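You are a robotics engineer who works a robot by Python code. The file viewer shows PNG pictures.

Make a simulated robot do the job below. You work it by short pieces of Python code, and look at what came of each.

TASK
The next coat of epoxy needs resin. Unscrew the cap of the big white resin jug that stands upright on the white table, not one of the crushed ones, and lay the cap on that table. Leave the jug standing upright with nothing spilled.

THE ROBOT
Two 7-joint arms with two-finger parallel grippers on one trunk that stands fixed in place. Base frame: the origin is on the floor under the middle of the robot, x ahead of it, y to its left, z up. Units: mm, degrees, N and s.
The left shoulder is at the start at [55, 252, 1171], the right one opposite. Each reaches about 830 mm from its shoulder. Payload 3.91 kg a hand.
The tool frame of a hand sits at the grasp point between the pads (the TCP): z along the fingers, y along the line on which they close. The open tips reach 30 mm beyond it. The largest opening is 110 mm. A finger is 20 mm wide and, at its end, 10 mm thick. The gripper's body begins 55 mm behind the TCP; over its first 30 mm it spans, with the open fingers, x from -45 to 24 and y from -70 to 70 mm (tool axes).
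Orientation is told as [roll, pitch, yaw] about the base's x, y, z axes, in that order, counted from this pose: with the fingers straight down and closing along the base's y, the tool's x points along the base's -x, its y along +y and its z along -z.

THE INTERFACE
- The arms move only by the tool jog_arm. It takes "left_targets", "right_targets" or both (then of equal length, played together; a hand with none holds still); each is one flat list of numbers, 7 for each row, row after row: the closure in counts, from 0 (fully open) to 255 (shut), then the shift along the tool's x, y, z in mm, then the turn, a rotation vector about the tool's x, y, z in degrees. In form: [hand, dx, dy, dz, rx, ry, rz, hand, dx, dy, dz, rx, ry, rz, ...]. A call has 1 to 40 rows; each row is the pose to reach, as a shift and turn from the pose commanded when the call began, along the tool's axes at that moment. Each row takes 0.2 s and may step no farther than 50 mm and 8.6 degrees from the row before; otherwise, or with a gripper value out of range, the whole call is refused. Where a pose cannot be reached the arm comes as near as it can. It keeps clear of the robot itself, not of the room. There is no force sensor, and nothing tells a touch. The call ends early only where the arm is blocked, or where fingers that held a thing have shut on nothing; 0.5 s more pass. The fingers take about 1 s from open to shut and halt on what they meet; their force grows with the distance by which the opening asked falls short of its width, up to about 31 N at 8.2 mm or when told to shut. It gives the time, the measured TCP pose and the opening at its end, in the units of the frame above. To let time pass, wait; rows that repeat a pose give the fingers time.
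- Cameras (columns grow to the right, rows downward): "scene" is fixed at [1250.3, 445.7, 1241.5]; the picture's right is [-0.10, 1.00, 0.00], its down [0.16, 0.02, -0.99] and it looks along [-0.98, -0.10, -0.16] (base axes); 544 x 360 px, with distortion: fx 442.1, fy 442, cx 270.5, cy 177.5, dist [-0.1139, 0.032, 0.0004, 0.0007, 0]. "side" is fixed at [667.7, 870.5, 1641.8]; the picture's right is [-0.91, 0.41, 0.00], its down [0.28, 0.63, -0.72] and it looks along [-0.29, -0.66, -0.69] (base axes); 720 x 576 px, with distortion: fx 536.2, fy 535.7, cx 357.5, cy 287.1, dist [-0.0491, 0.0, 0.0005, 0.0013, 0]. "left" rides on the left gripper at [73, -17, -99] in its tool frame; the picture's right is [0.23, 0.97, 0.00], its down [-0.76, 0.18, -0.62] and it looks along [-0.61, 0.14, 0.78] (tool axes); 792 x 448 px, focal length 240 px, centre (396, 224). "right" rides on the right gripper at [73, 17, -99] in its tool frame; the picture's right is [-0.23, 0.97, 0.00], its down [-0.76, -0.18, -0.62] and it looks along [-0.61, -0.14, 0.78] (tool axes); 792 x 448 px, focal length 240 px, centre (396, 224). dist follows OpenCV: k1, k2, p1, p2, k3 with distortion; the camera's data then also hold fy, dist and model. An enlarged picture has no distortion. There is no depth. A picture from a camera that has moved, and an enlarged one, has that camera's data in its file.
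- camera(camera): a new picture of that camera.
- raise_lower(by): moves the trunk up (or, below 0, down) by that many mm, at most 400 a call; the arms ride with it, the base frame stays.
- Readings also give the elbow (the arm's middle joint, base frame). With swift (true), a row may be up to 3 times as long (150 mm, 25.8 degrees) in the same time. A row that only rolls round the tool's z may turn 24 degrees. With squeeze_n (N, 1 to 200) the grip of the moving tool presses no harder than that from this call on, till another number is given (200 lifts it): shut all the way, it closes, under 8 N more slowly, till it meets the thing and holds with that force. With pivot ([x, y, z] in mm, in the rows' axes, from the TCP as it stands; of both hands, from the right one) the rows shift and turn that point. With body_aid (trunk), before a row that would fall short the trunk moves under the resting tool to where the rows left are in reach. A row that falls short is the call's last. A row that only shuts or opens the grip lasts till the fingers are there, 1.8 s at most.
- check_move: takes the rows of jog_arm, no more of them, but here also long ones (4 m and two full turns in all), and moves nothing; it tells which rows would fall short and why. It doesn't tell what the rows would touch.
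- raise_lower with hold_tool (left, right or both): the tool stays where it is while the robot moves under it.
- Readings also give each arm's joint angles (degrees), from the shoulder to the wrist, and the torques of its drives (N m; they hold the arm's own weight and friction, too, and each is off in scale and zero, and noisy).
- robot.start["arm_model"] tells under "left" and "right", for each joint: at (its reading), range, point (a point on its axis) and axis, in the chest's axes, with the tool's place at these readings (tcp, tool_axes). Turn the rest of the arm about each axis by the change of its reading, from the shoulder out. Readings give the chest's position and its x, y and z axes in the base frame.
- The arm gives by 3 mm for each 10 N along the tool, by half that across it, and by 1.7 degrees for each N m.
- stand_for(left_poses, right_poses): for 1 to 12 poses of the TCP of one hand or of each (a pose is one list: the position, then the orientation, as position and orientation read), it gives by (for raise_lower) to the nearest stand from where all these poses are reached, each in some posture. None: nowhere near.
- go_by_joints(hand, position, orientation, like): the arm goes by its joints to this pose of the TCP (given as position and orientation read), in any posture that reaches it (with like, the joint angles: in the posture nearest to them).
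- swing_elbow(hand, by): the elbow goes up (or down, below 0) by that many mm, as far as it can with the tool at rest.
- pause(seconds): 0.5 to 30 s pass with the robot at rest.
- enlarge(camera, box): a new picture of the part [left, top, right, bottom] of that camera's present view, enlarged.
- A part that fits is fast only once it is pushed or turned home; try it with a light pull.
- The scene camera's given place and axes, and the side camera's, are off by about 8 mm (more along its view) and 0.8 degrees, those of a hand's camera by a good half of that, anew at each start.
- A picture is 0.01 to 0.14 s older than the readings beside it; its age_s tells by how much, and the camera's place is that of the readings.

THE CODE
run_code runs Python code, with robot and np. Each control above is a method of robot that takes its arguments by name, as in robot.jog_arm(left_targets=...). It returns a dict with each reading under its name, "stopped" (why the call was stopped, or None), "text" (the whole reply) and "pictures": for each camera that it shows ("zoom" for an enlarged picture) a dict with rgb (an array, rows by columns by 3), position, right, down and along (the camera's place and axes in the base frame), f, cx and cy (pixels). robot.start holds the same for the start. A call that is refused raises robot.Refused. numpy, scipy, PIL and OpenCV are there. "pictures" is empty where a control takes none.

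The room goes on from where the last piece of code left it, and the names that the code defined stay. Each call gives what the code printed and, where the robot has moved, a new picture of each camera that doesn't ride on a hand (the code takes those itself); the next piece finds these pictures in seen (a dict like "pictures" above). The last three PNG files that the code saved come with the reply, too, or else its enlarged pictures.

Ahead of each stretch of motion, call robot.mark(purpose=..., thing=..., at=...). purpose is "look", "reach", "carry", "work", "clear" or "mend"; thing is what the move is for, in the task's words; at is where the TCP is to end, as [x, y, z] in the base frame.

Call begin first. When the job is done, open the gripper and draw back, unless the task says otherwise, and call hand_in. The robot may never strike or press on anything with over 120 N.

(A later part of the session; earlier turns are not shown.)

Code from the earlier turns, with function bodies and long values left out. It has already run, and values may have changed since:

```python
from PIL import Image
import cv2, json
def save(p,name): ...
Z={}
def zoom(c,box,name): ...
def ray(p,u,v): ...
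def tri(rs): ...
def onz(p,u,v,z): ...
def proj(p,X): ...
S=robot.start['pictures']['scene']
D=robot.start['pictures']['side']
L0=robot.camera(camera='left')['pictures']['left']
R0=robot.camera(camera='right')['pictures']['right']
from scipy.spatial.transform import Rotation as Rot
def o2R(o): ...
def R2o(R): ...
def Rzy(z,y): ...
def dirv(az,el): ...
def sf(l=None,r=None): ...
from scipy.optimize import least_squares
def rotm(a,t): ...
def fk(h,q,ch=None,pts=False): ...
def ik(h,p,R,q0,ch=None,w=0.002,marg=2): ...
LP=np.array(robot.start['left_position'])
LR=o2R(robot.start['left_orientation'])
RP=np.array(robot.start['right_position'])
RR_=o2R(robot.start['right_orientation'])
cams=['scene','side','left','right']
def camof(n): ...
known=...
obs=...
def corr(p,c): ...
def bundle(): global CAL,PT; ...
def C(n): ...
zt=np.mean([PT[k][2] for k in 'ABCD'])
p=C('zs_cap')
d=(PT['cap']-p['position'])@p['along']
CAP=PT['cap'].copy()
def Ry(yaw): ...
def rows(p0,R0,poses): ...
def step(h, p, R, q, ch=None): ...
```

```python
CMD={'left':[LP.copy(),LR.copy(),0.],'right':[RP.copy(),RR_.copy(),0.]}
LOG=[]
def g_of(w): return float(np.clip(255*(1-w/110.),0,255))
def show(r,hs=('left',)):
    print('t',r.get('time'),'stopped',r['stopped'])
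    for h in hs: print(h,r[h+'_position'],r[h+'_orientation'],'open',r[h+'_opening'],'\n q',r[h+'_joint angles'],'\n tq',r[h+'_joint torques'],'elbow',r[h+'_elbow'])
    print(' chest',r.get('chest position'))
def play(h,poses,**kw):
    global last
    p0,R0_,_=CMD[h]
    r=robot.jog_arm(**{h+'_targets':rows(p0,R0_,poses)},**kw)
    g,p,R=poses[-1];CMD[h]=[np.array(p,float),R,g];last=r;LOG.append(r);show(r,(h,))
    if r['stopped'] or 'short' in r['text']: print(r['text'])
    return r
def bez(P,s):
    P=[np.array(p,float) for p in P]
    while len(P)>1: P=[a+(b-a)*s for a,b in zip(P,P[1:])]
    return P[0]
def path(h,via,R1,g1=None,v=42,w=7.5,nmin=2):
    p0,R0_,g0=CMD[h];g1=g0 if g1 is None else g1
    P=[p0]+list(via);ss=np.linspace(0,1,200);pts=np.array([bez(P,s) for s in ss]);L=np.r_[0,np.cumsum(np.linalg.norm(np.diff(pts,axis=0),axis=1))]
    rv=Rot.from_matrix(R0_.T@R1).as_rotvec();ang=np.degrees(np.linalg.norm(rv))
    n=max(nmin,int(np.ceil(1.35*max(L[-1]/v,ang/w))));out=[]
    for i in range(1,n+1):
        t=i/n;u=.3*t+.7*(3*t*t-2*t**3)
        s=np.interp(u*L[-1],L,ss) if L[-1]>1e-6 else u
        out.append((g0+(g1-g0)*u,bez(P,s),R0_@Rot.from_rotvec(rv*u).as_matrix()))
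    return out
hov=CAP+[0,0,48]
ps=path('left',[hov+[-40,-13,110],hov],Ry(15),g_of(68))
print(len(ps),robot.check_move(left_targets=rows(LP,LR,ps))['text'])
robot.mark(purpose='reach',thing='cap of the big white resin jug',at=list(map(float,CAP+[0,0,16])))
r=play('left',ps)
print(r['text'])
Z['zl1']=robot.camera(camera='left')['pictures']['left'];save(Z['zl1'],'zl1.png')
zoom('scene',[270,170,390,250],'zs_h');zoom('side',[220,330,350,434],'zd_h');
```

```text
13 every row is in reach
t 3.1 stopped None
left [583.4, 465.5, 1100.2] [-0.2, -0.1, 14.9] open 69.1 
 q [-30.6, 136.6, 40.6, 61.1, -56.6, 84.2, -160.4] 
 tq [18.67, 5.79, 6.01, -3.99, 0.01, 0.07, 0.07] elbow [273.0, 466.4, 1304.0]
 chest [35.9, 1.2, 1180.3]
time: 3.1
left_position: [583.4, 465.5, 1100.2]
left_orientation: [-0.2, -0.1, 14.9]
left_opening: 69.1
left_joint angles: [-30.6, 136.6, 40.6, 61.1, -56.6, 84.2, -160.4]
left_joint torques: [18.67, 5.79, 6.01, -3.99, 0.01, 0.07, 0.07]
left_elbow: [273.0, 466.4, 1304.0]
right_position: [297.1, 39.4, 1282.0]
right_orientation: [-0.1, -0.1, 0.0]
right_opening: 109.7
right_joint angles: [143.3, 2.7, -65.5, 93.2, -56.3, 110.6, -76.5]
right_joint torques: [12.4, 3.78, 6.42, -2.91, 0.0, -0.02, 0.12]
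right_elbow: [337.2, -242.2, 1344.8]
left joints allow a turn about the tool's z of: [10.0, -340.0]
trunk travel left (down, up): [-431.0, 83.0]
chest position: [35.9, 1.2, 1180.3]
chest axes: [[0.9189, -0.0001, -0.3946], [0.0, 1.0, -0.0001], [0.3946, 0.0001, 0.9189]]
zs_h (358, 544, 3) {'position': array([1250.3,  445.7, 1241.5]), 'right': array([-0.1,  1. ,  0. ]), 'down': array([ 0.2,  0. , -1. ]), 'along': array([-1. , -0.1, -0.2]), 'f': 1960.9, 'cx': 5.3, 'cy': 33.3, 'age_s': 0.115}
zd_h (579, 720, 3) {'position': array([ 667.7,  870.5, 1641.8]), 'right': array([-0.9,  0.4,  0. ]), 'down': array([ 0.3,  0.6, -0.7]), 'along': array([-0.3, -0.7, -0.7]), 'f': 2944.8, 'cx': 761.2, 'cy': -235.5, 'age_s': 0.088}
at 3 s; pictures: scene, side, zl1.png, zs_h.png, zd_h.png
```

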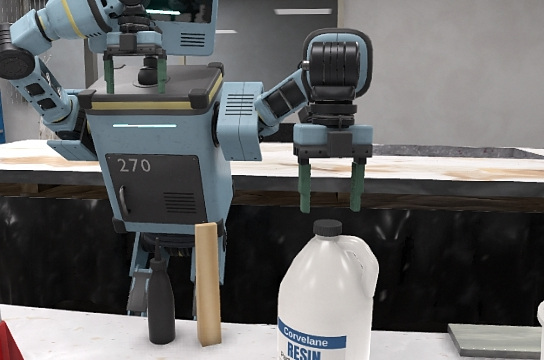

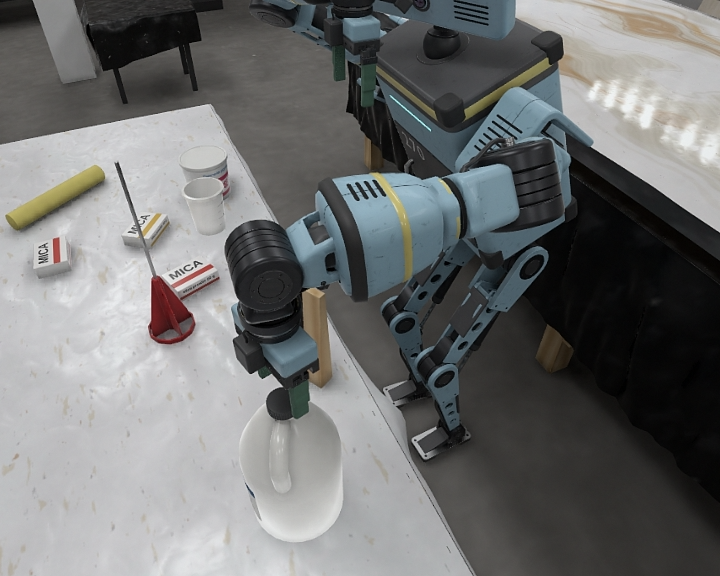

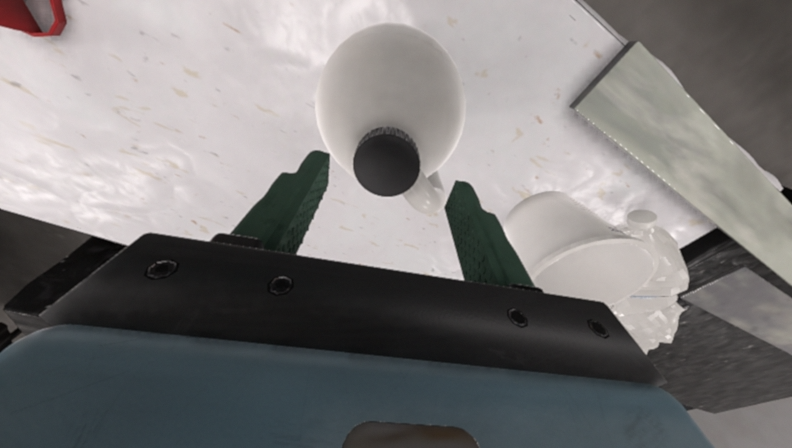

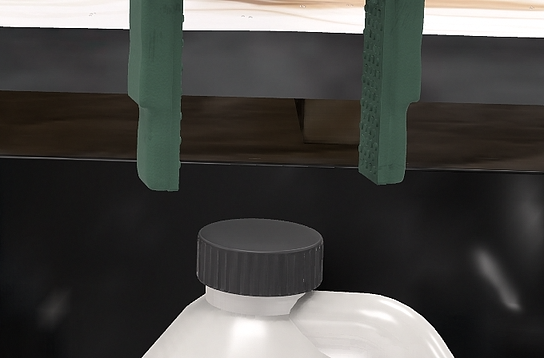

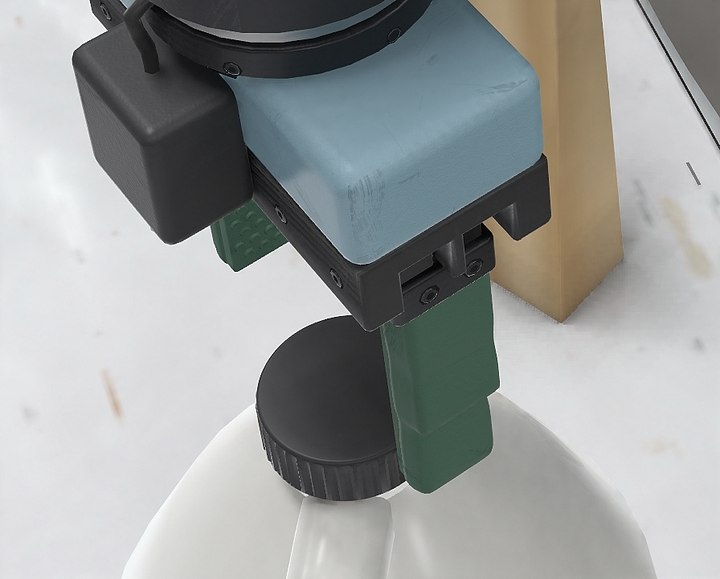

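```python
zoom('left',[290,110,490,223],'zl_h');
P1=np.array(last['left_position']);R1=o2R(last['left_orientation']);w=last['left_opening']/2
def overlay(n,P,R,w,cap,rad=21.8,hh=16):
    p=C(n);im=np.ascontiguousarray(Z[n]['rgb']).astype(np.uint8).copy()
    im=cv2.resize(im,None,fx=2,fy=2,interpolation=cv2.INTER_CUBIC)
    dot=lambda X,c:cv2.circle(im,tuple(int(round(2*a)) for a in proj(p,X)),2,c,-1)
    for sx in (-10,10):
        for y in (-w-10,-w,w,w+10): dot(P+R@[sx,y,30],(255,0,0))
    for a in range(0,360,15):
        for dz,c in ((0,(255,255,0)),(-hh,(0,200,255))): dot(cap+rad*dirv(a,0)+[0,0,dz],c)
    Image.fromarray(im).save(n+'.png')
for n in ['zs_h','zd_h','zl_h']: overlay(n,P1,R1,w,CAP)
```

```text
zl_h (448, 792, 3) {'position': array([ 517.1,  430.1, 1197.8]), 'right': array([-0.5,  0.9, -0. ]), 'down': array([0.7, 0.4, 0.6]), 'along': array([ 0.6,  0.3, -0.8]), 'f': 951.7, 'cx': 419.8, 'cy': 451.7, 'age_s': 0.022}
at 3 s; pictures: zs_h.png, zd_h.png, zl_h.png
```

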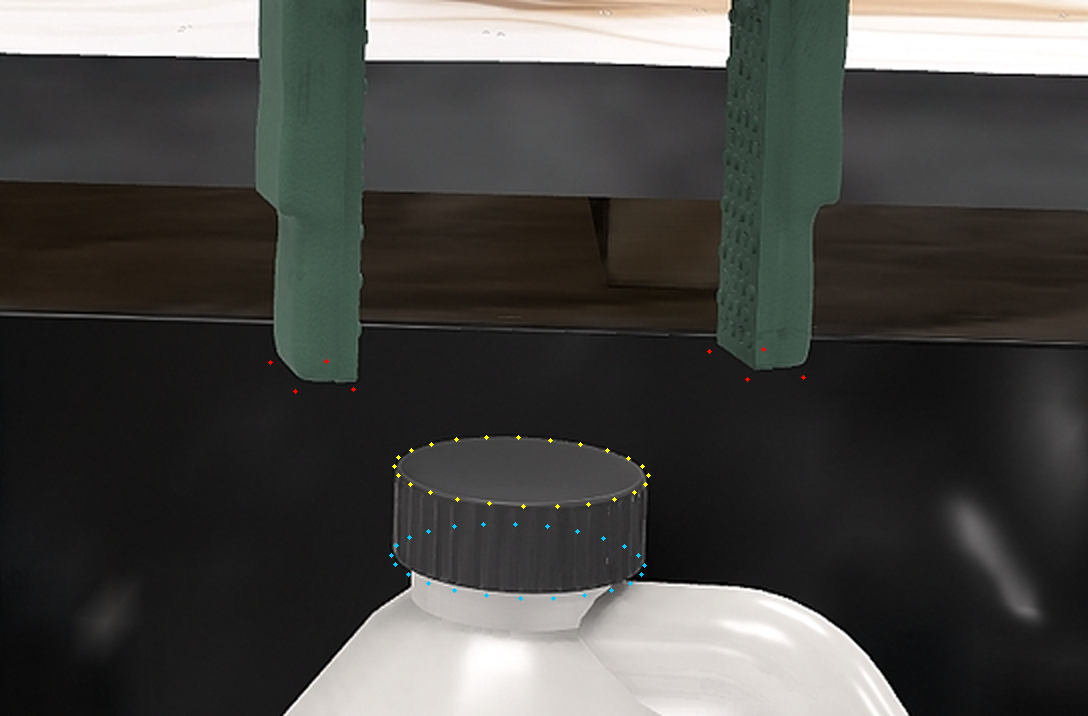

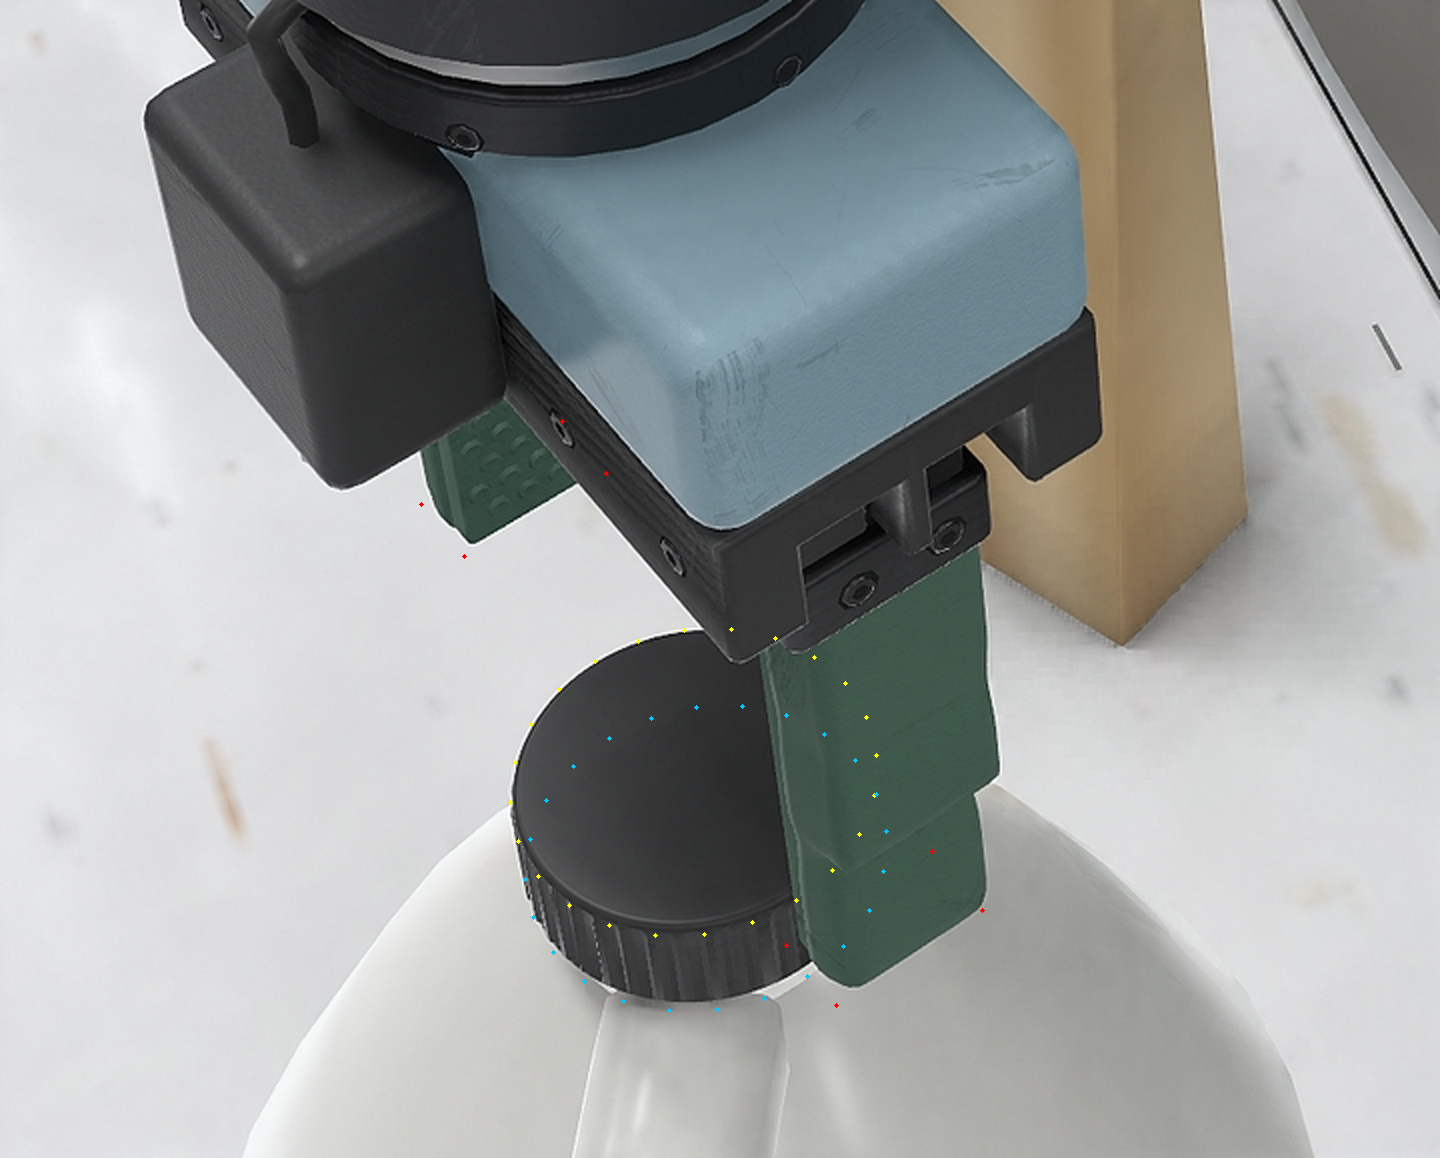

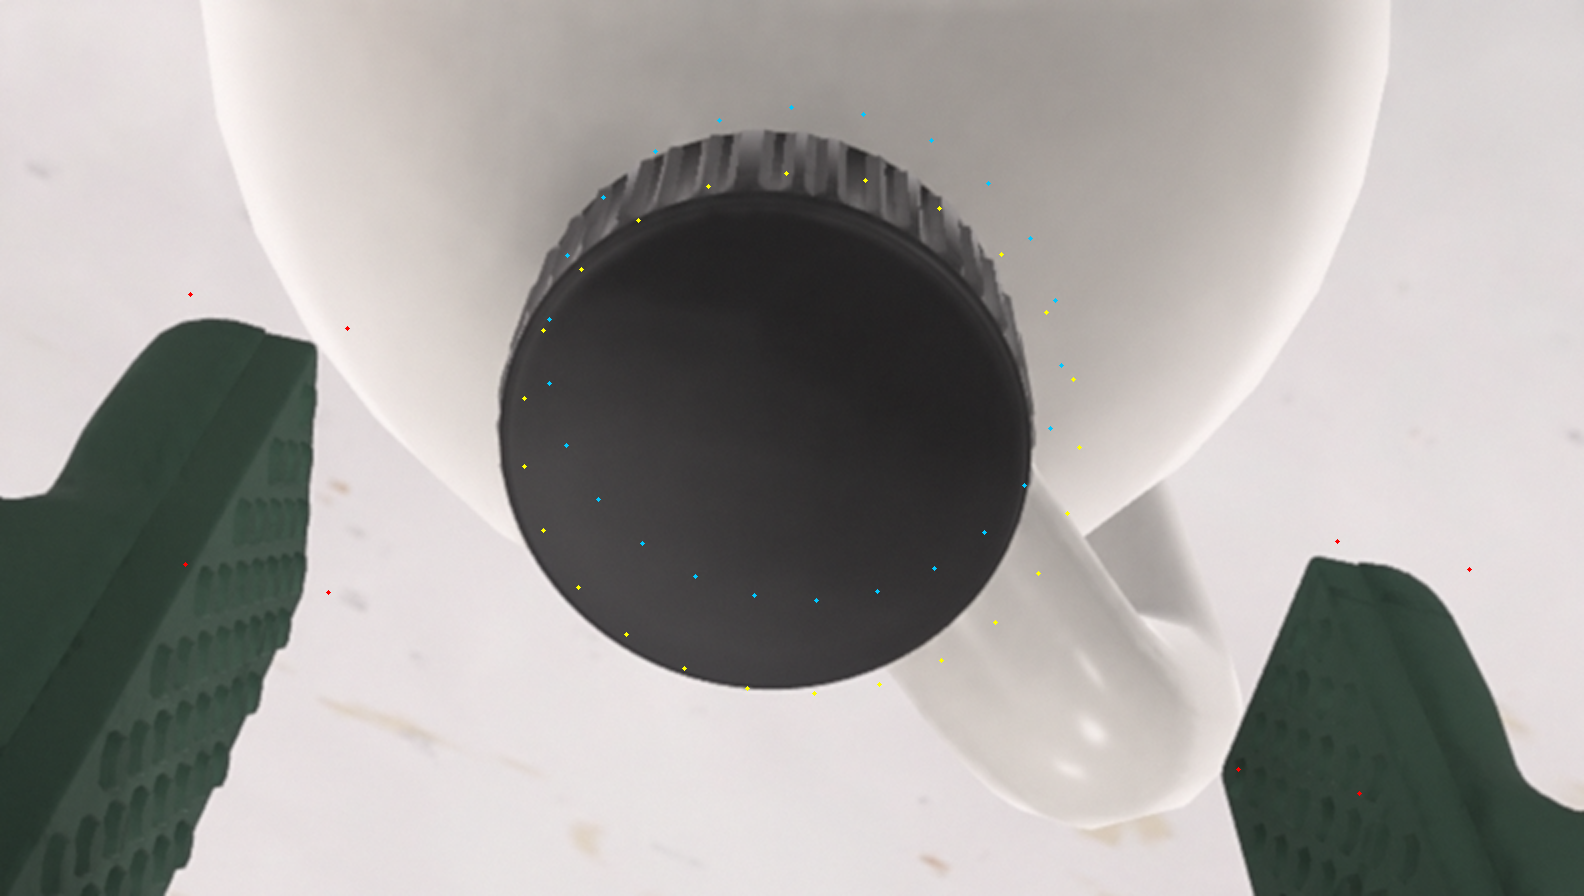

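```python
CMD['left'][0]=P1.copy()
CAP=np.array([584.7,462.6,1051.4])
G=CAP+[0,0,17]
ps=path('left',[G+[0,0,15],G],Ry(15),g_of(56),v=14)
ps+=[(255,G,Ry(15))]
r=play('left',ps)
zoom('scene',[270,190,390,270],'zs_h');zoom('side',[190,360,410,560],'zd_g');zoom('left',[290,110,490,223],'zl_h');
```

```text
t 5.2 stopped None
left [584.9, 462.6, 1068.0] [-0.1, 0.0, 15.0] open 42.2 
 q [-33.0, 136.3, 39.9, 62.8, -57.0, 80.4, -159.3] 
 tq [18.02, 6.87, 6.86, -3.57, 0.53, 0.09, 0.14] elbow [277.7, 469.3, 1294.8]
 chest [35.8, 1.4, 1180.2]
zs_h (358, 544, 3) {'position': array([1250.3,  445.7, 1241.5]), 'right': array([-0.1,  1. ,  0. ]), 'down': array([ 0.2,  0. , -1. ]), 'along': array([-1. , -0.1, -0.2]), 'f': 1952.5, 'cx': 5.8, 'cy': -55.5, 'age_s': 0.067}
zd_g (579, 720, 3) {'position': array([ 667.7,  870.5, 1641.8]), 'right': array([-0.9,  0.4,  0. ]), 'down': array([ 0.3,  0.6, -0.7]), 'along': array([-0.3, -0.7, -0.7]), 'f': 1511.9, 'cx': 526.2, 'cy': -205.9, 'age_s': 0.106}
zl_h (448, 792, 3) {'position': array([ 518.8,  427.3, 1166.1]), 'right': array([-0.5,  0.9, -0. ]), 'down': array([0.7, 0.4, 0.6]), 'along': array([ 0.6,  0.3, -0.8]), 'f': 951.7, 'cx': 419.8, 'cy': 451.7, 'age_s': 0.04}
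at 5 s; pictures: scene, side, zs_h.png, zd_g.png, zl_h.png
```

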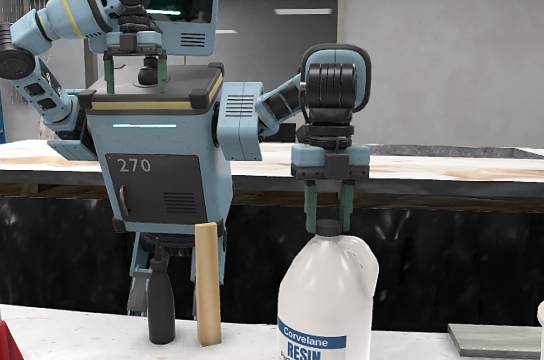

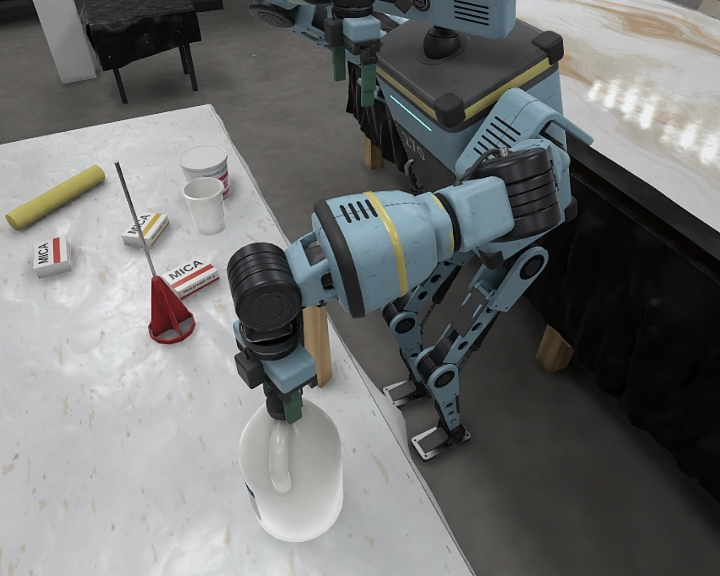

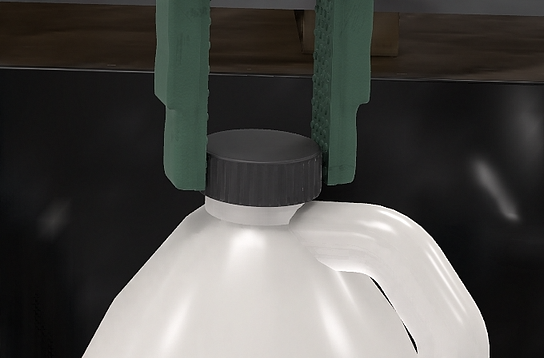

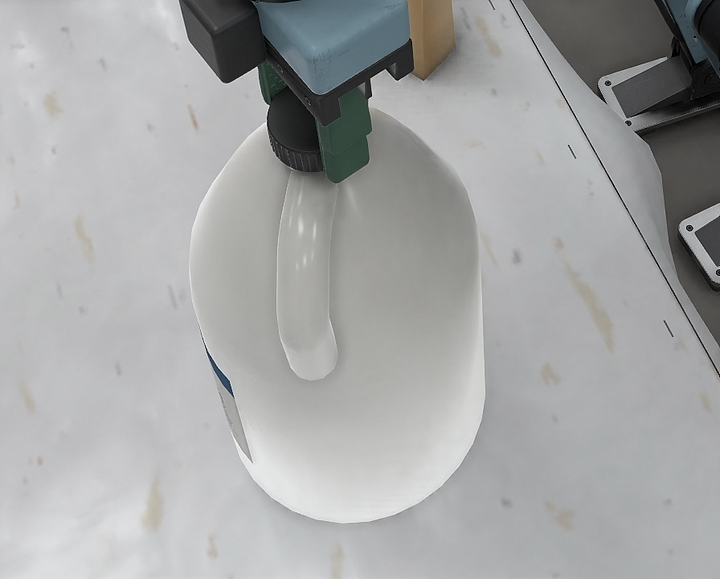

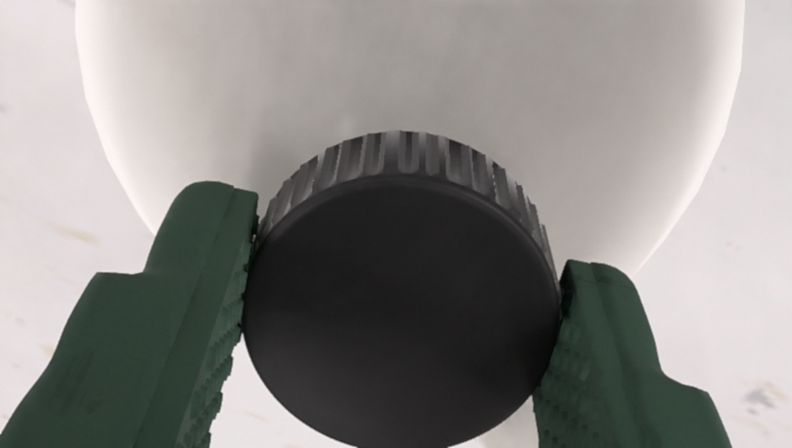

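```python
robot.mark(purpose='work',thing='cap of the big white resin jug',at=list(map(float,G)))
Gp=G+[0,0,-6]
ps=[(255,G+[0,0,-3],Ry(15)),(255,Gp,Ry(15))]+[(255,Gp,Ry(15+a)) for a in (3,8,14,20)]
r=play('left',ps)
zoom('scene',[270,190,390,270],'zs_h');zoom('side',[190,360,410,560],'zd_g');zoom('left',[290,110,490,223],'zl_h');
```

```text
t 6.8 stopped None
left [585.2, 460.6, 1068.8] [0.0, -0.2, 34.4] open 42.2 
 q [-31.9, 137.4, 37.0, 63.2, -54.9, 79.1, -140.4] 
 tq [12.49, 5.57, 4.71, -2.42, 0.97, -0.09, 0.36] elbow [280.4, 464.3, 1297.9]
 chest [34.7, 0.7, 1178.4]
zs_h (358, 544, 3) {'position': array([1250.3,  445.7, 1241.5]), 'right': array([-0.1,  1. ,  0. ]), 'down': array([ 0.2,  0. , -1. ]), 'along': array([-1. , -0.1, -0.2]), 'f': 1952.5, 'cx': 5.8, 'cy': -55.5, 'age_s': 0.111}
zd_g (579, 720, 3) {'position': array([ 667.7,  870.5, 1641.8]), 'right': array([-0.9,  0.4,  0. ]), 'down': array([ 0.3,  0.6, -0.7]), 'along': array([-0.3, -0.7, -0.7]), 'f': 1511.9, 'cx': 526.2, 'cy': -205.9, 'age_s': 0.083}
zl_h (448, 792, 3) {'position': array([ 533. ,  404.8, 1167.1]), 'right': array([-0.7,  0.7,  0. ]), 'down': array([0.5, 0.6, 0.6]), 'along': array([ 0.4,  0.5, -0.8]), 'f': 951.7, 'cx': 419.8, 'cy': 451.7, 'age_s': 0.017}
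at 7 s; pictures: scene, side, zs_h.png, zd_g.png, zl_h.png
```

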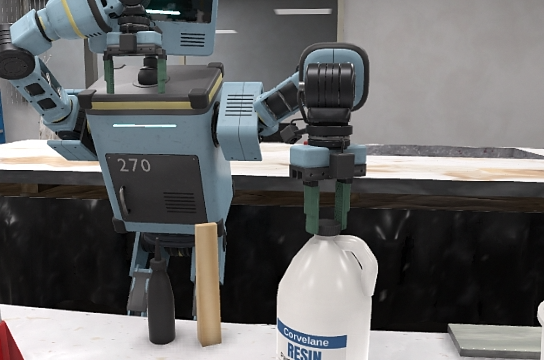

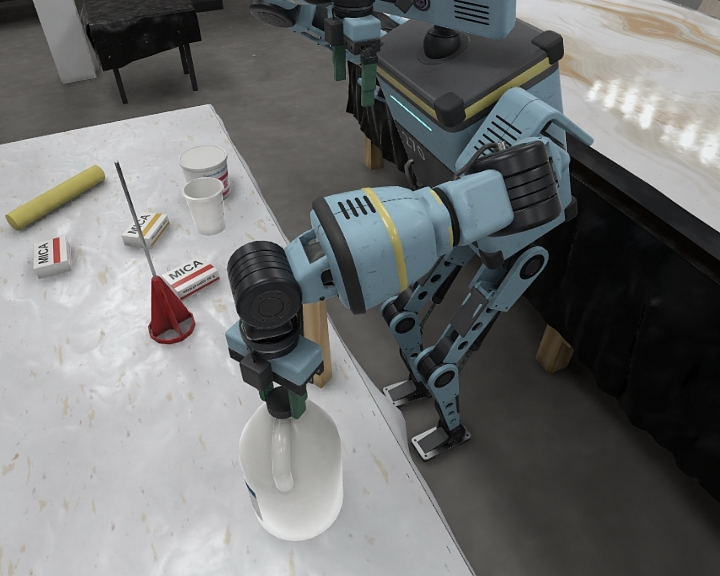

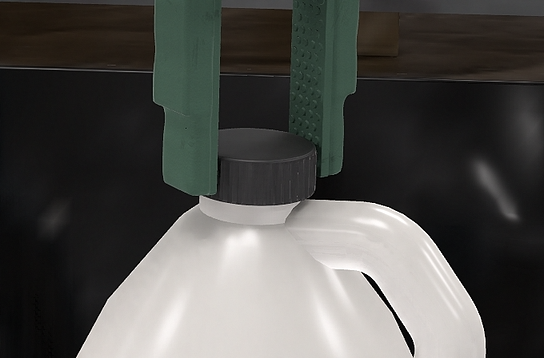

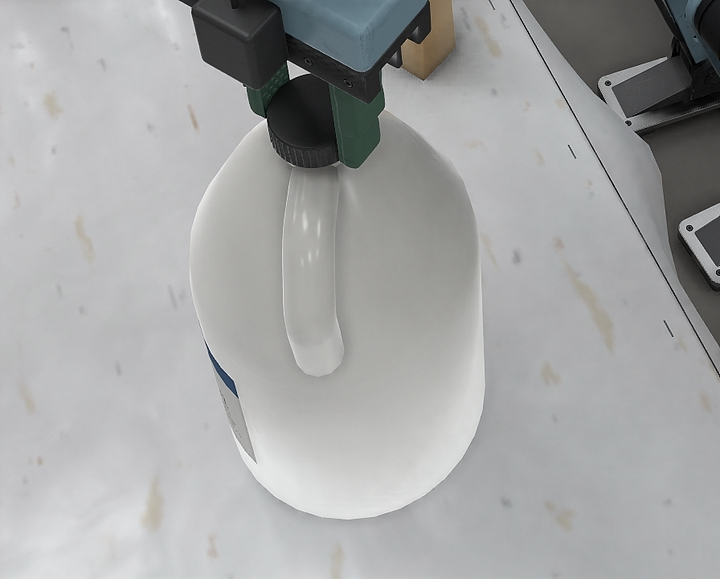

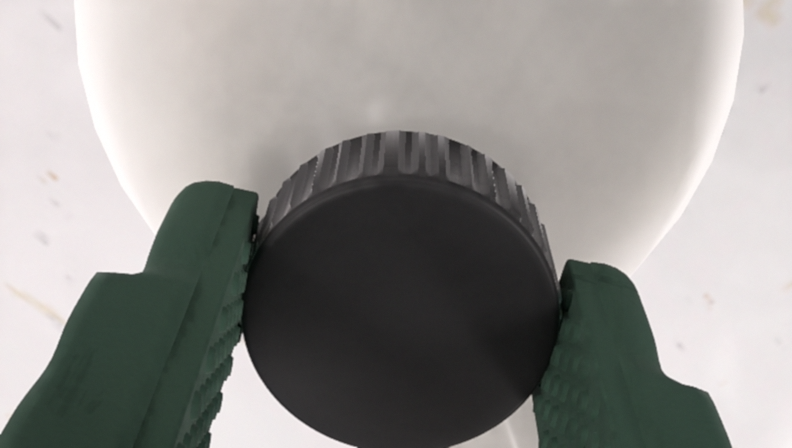

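```python
def turn(h,p1,dyaw,stepd=18,g=255):
    global last
    p0,R0_,_=CMD[h];n=int(np.ceil(abs(dyaw)/stepd))+1;out=[]
    wts=np.ones(n);wts[0]=wts[-1]=.5;us=np.cumsum(wts)/wts.sum()
    for u in us: out+=[float(g)]+list(map(float,R0_.T@((np.array(p1)-p0)*u)))+[0.,0.,float(-dyaw*u)]
    r=robot.jog_arm(**{h+'_targets':out})
    CMD[h]=[np.array(p1,float),R0_@Rot.from_euler('z',-dyaw,degrees=True).as_matrix(),g];last=r;LOG.append(r);show(r,(h,))
    print([l for l in r['text'].split('\n') if 'allow' in l or 'short' in l])
    return r
import io,contextlib
def look():
    with contextlib.redirect_stdout(io.StringIO()):
        zoom('scene',[270,190,390,270],'zs_h');zoom('side',[190,360,410,560],'zd_g');zoom('left',[290,110,490,223],'zl_h')
r=turn('left',[585.0,461.8,Gp[2]+3.5],108)
look()
```

```text
t 8.6 stopped None
left [584.5, 460.5, 1070.2] [0.3, -0.1, 142.8] open 42.2 
 q [-31.0, 138.6, 34.4, 62.7, -52.4, 78.7, -33.0] 
 tq [15.32, 6.34, 6.04, -2.06, 0.8, -0.73, 0.11] elbow [282.2, 461.5, 1304.3]
 chest [34.7, -0.4, 1178.0]
["left joints allow a turn about the tool's z of: [140.0, -210.0]"]
at 9 s; pictures: scene, side, zs_h.png, zd_g.png, zl_h.png
```

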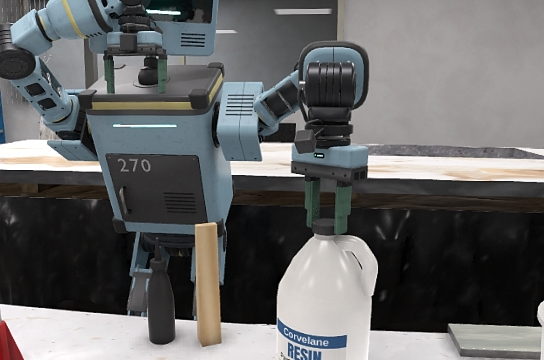

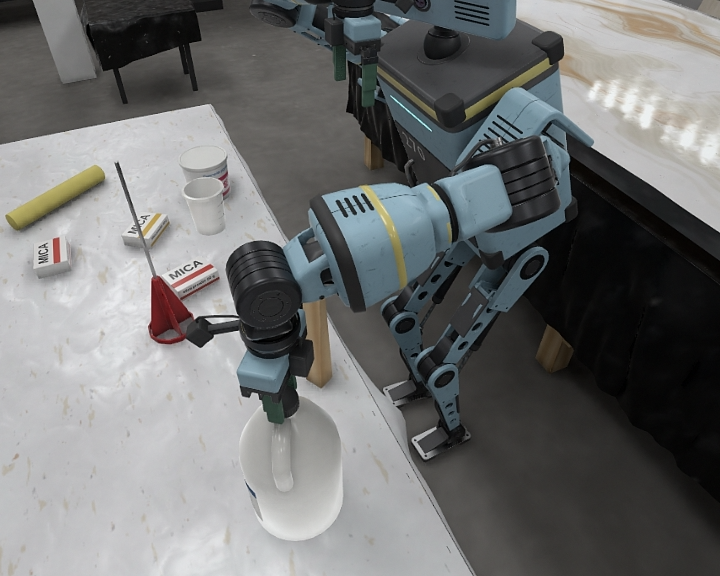

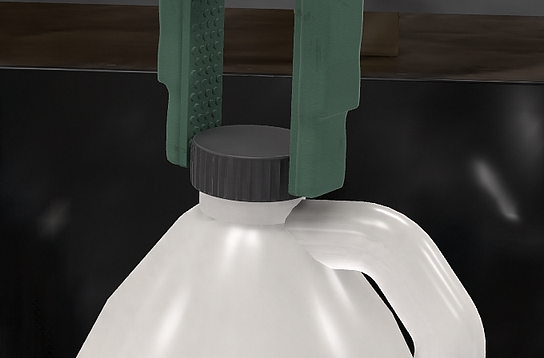

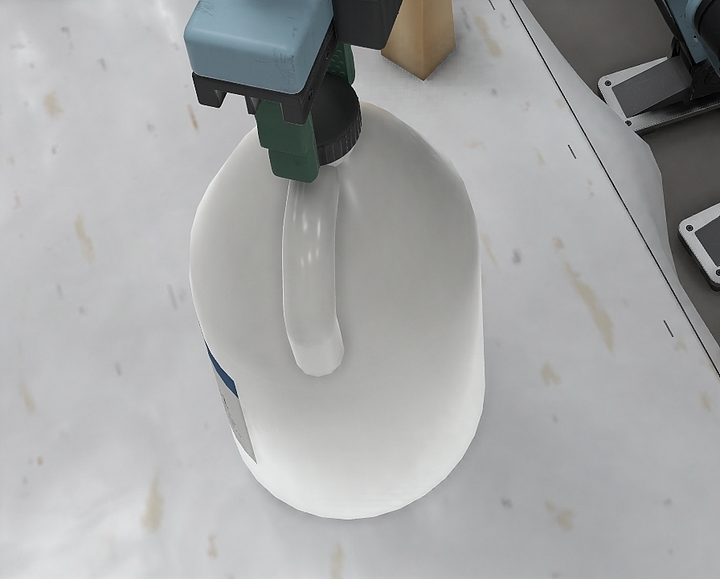

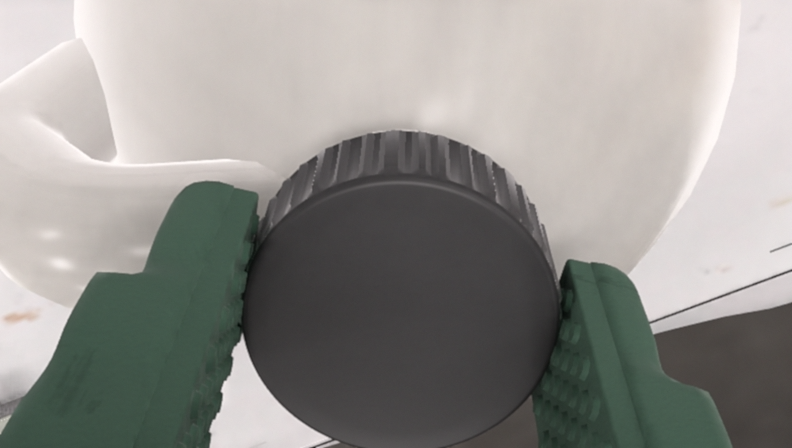

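```python
robot.mark(purpose='work',thing='cap of the big white resin jug',at=[584.7,461.0,1073.5])
r=turn('left',[584.7,461.0,1073.5],202,stepd=20)
look()
```

```text
t 11.3 stopped None
left [585.4, 460.0, 1073.2] [0.0, 0.0, -14.9] open 42.2 
 q [-28.7, 140.7, 28.9, 63.0, -47.7, 76.7, 167.8] 
 tq [19.33, 6.68, 5.7, -4.8, 0.17, 0.02, 0.1] elbow [279.1, 452.8, 1314.9]
 chest [36.5, 0.7, 1179.1]
["left joints allow a turn about the tool's z of: [340.0, -10.0]"]
at 11 s; pictures: scene, side, zs_h.png, zd_g.png, zl_h.png
```

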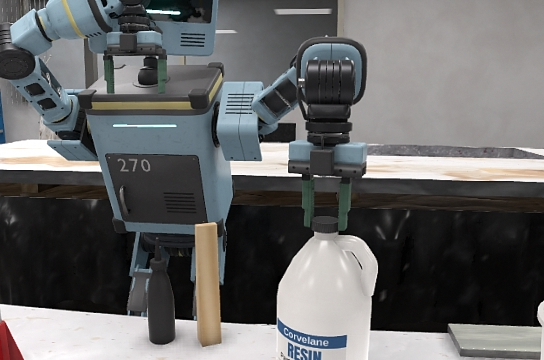

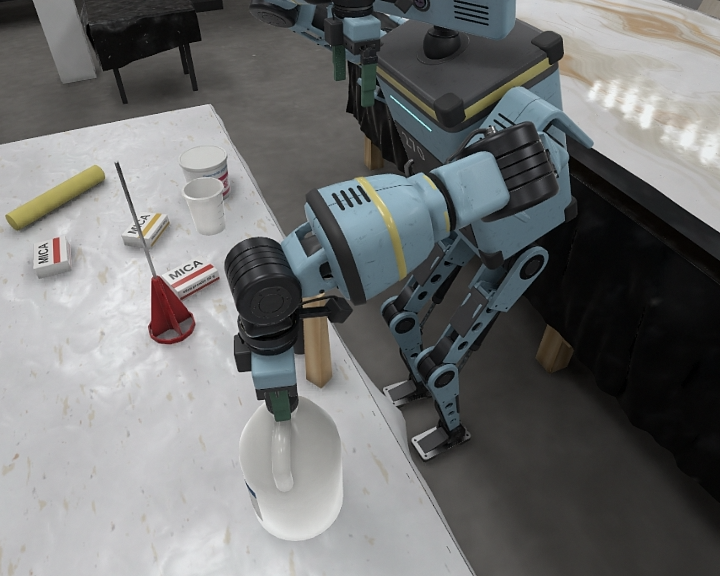

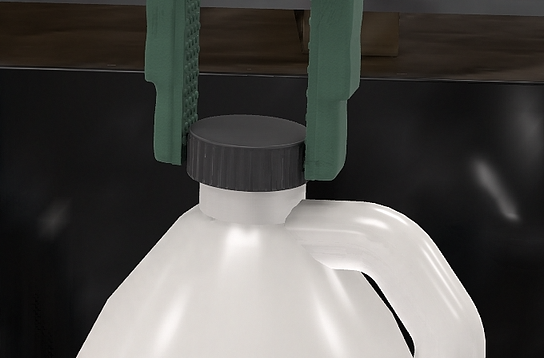

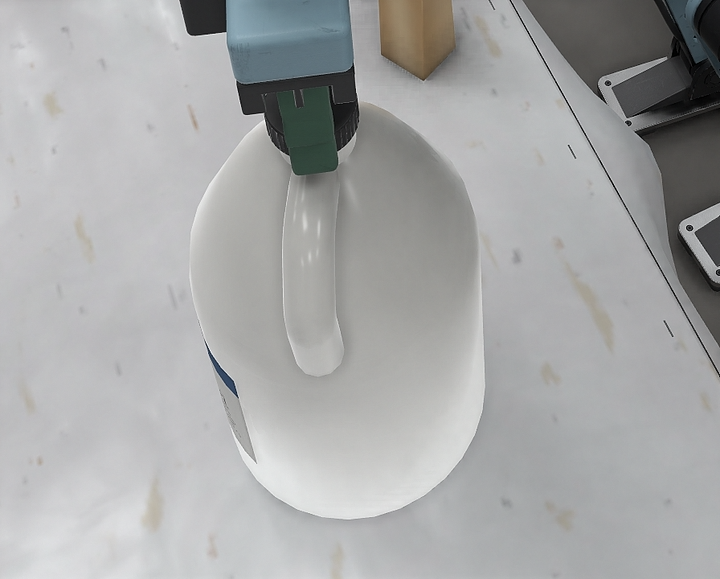

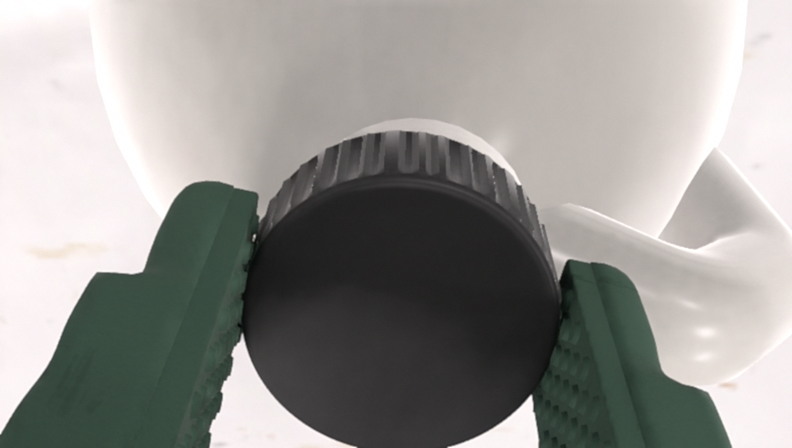

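```python
prev=Z['zs_h']
p0,Rc,_=CMD['left']
robot.mark(purpose='work',thing='cap of the big white resin jug',at=list(map(float,p0+[-.4,.5,5])))
r=play('left',[(255,p0+[-.2,.3,2],Rc),(255,p0+[-.4,.5,5],Rc)])
look()
```

```text
t 12.1 stopped None
left [585.5, 458.7, 1078.8] [0.0, 0.0, -15.0] open 42.2 
 q [-28.3, 140.9, 28.9, 62.6, -47.6, 77.3, 167.5] 
 tq [18.69, 6.69, 5.84, -5.27, 0.18, 0.2, 0.02] elbow [282.1, 452.7, 1318.1]
 chest [36.5, 0.5, 1179.1]
at 12 s; pictures: scene, side, zs_h.png, zd_g.png, zl_h.png
```

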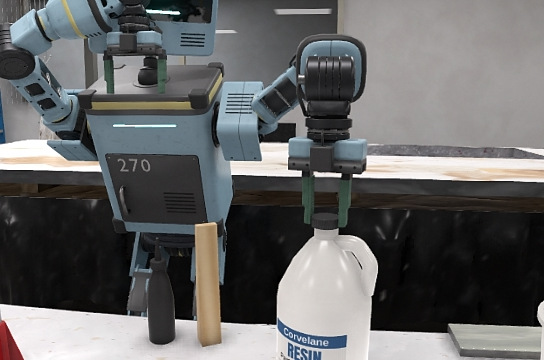

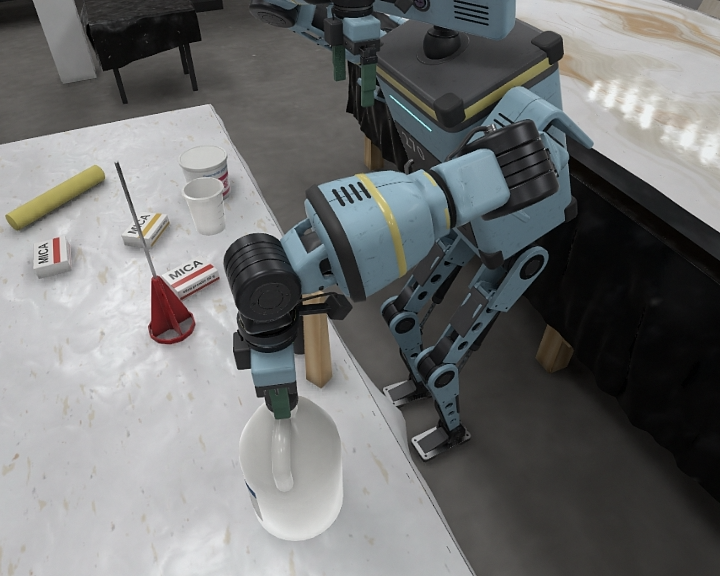

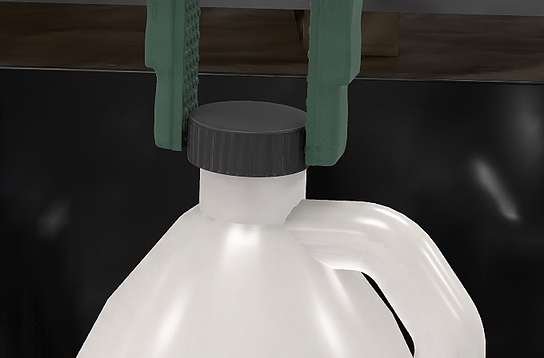

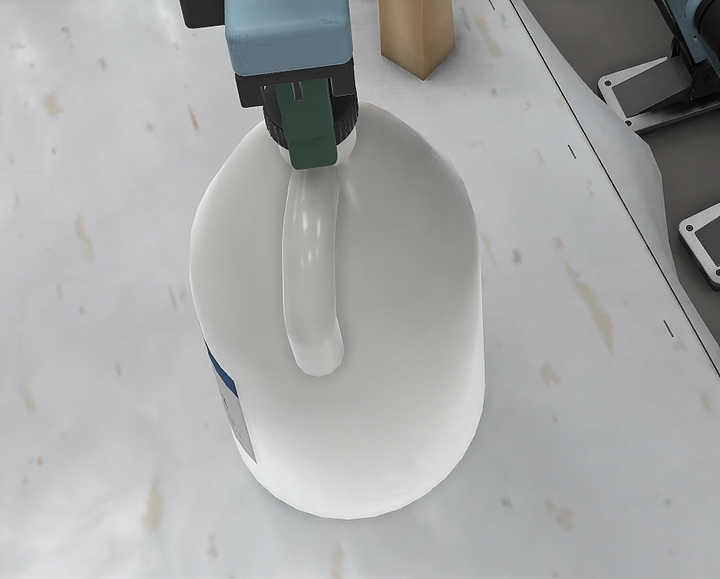

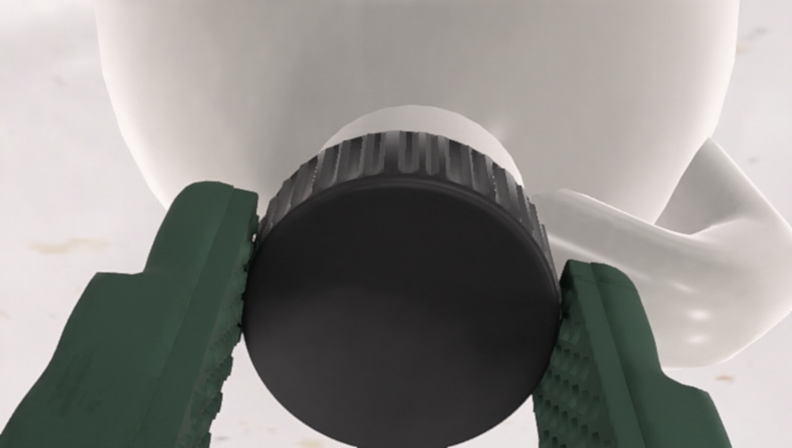

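```python
PL=np.array([475.,628.,794.5])
p0,Rc,_=CMD['left']
up=[(255,p0+[0,0,6],Rc),(255,p0+[0,0,20],Rc)]
CMD['left'][0]=p0+[0,0,20]
mid=path('left',[p0+[0,0,60],[PL[0],PL[1],1150],[PL[0],PL[1],1060],[PL[0],PL[1],950],PL+[0,0,12]],Ry(-40),255,v=42)
CMD['left'][0]=p0
ps=up+mid+[(255,PL+[0,0,5],Ry(-40)),(255,PL+[0,0,1.5],Ry(-40)),(255,PL,Ry(-40))]
print(len(ps),robot.check_move(left_targets=rows(p0,Rc,ps))['text'])
J=np.array([585,461.]);W=np.array([459,239.,1006])
q=np.array(last['left_joint angles'])
for g,p,R in ps:
    q,e=step('left',p,R,q);P=fk('left',q,pts=True)[2]
    seg=np.array([P[3]+(P[5]-P[3])*s for s in np.linspace(0,1,20)])
    print(p,'r',round(np.linalg.norm(p[:2]-J)),'fore-jug',round(np.linalg.norm(seg-np.c_[np.tile(J,(20,1)),np.minimum(seg[:,2],1050)],axis=1).min()),'fore-wedge',round(np.linalg.norm(seg-W,axis=1).min()),q)
im=np.ascontiguousarray(Z['zl1']['rgb']).astype(np.uint8).copy()
for a in range(0,360,20):
    for rad in (22,70): cv2.circle(im,tuple(int(v) for v in proj(C('zl1'),np.r_[PL[:2],764]+rad*dirv(a,0))),1,(255,0,0),-1)
Image.fromarray(im).save('spot.png')
```

```text
20 every row is in reach
[ 584.3  461.5 1084.5] r 1 fore-jug 224 fore-wedge 359 [-27.8 140.9  28.8  62.5 -47.6  77.9 167.3]
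[ 584.3  461.5 1098.5] r 1 fore-jug 238 fore-wedge 367 [-27.  141.3  29.   61.4 -47.3  79.6 166.9]
[ 580.7  467.  1109.6] r 7 fore-jug 250 fore-wedge 377 [-25.8 140.8  29.   60.9 -47.5  81.  165.6]
[ 570.3  482.8 1118.2] r 26 fore-jug 260 fore-wedge 390 [-23.8 139.   28.3  61.5 -48.4  82.2 163.2]
[ 555.6  505.1 1122.4] r 53 fore-jug 268 fore-wedge 404 [-21.5 136.1  27.3  62.5 -50.   83.1 160.1]
[ 538.   532.1 1120.7] r 85 fore-jug 274 fore-wedge 418 [-19.2 132.5  25.8  63.8 -52.1  83.5 156.4]
[ 518.9  561.1 1110.3] r 120 fore-jug 278 fore-wedge 429 [-17.2 128.4  24.1  65.1 -54.6  83.3 152.2]
[ 501.2  588.  1088.3] r 152 fore-jug 274 fore-wedge 435 [-16.2 124.2  22.4  66.5 -57.2  81.8 148.1]
[ 488.3  607.8 1055.1] r 176 fore-jug 263 fore-wedge 433 [-17.2 120.6  21.1  67.7 -59.4  78.8 144.5]
[ 480.8  619.1 1016. ] r 189 fore-jug 245 fore-wedge 424 [-20.3 118.2  20.7  68.5 -60.7  74.6 141.4]
[477.2 624.6 975.6] r 196 fore-jug 227 fore-wedge 412 [-25.3 117.   21.1  68.5 -60.8  69.9 138.5]
[475.7 626.9 936.5] r 199 fore-jug 213 fore-wedge 400 [-31.4 116.8  22.2  67.7 -60.   65.1 135.6]
[475.2 627.7 900.1] r 200 fore-jug 204 fore-wedge 389 [-38.1 117.4  23.8  66.1 -58.4  60.8 132.5]
[475.  628.  867.8] r 200 fore-jug 200 fore-wedge 380 [-44.6 118.4  25.6  63.9 -56.4  57.1 129.4]
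[475.  628.  840.7] r 200 fore-jug 200 fore-wedge 373 [-50.5 119.5  27.5  61.5 -54.3  54.3 126.5]
[475.  628.  819.9] r 200 fore-jug 200 fore-wedge 367 [-55.2 120.6  29.1  59.2 -52.4  52.4 124. ]
[475.  628.  806.5] r 200 fore-jug 200 fore-wedge 363 [-58.2 121.4  30.3  57.5 -51.1  51.3 122.3]
[475.  628.  799.5] r 200 fore-jug 200 fore-wedge 360 [-59.9 121.8  30.9  56.5 -50.3  50.8 121.7]
[475. 628. 796.] r 200 fore-jug 200 fore-wedge 359 [-60.7 122.1  31.2  56.  -50.   50.5 121.4]
[475.  628.  794.5] r 200 fore-jug 200 fore-wedge 359 [-61.  122.2  31.3  55.8 -49.8  50.4 121.3]
at 12 s; pictures: scene, side, spot.png
```

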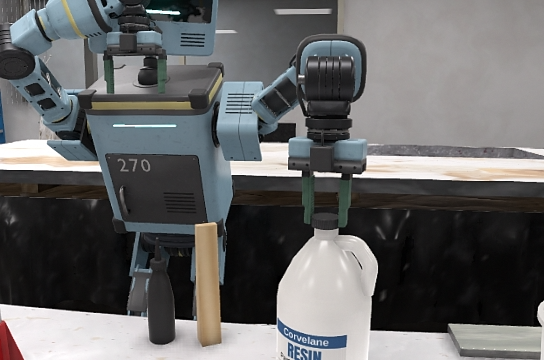

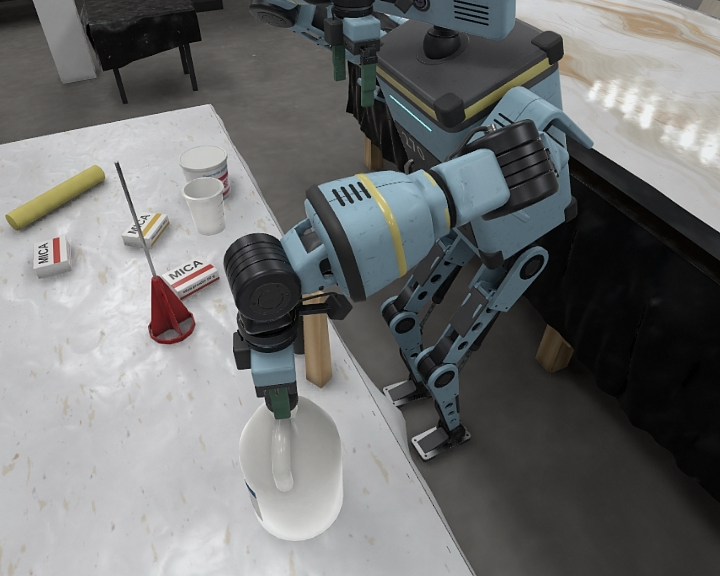

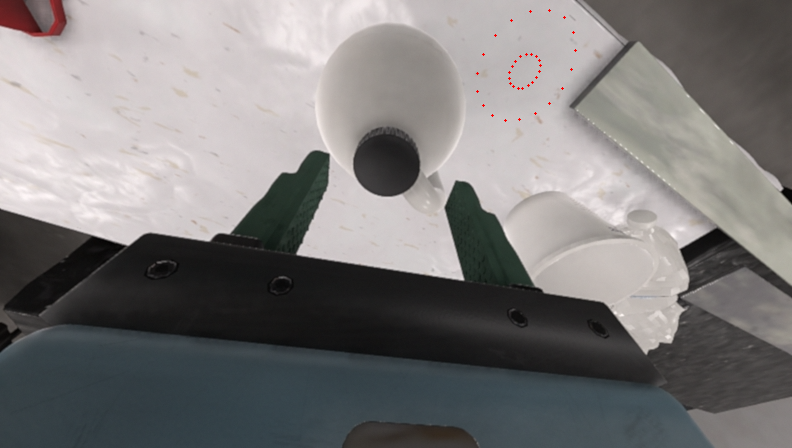

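```python
robot.mark(purpose='carry',thing='cap of the big white resin jug',at=list(map(float,PL)))
r=play('left',ps)
with contextlib.redirect_stdout(io.StringIO()):
    zoom('scene',[360,300,450,360],'zs_p');zoom('side',[310,450,466,576],'zd_p');zoom('left',[290,110,490,223],'zl_h')
print(proj(C('zs_p'),np.r_[last['left_position'][:2],764]+[21.5,0,0]))
```

```text
t 16.4 stopped None
left [475.7, 626.8, 794.2] [-0.2, -0.3, -40.0] open 42.2 
 q [-60.2, 122.7, 29.4, 55.8, -47.7, 49.9, 120.4] 
 tq [15.24, 1.68, 4.34, -4.21, 0.05, 0.07, 0.06] elbow [248.9, 524.1, 1167.3]
 chest [36.6, 0.5, 1178.8]
[296.9 366. ]
at 16 s; pictures: scene, side, zs_p.png, zd_p.png, zl_h.png
```

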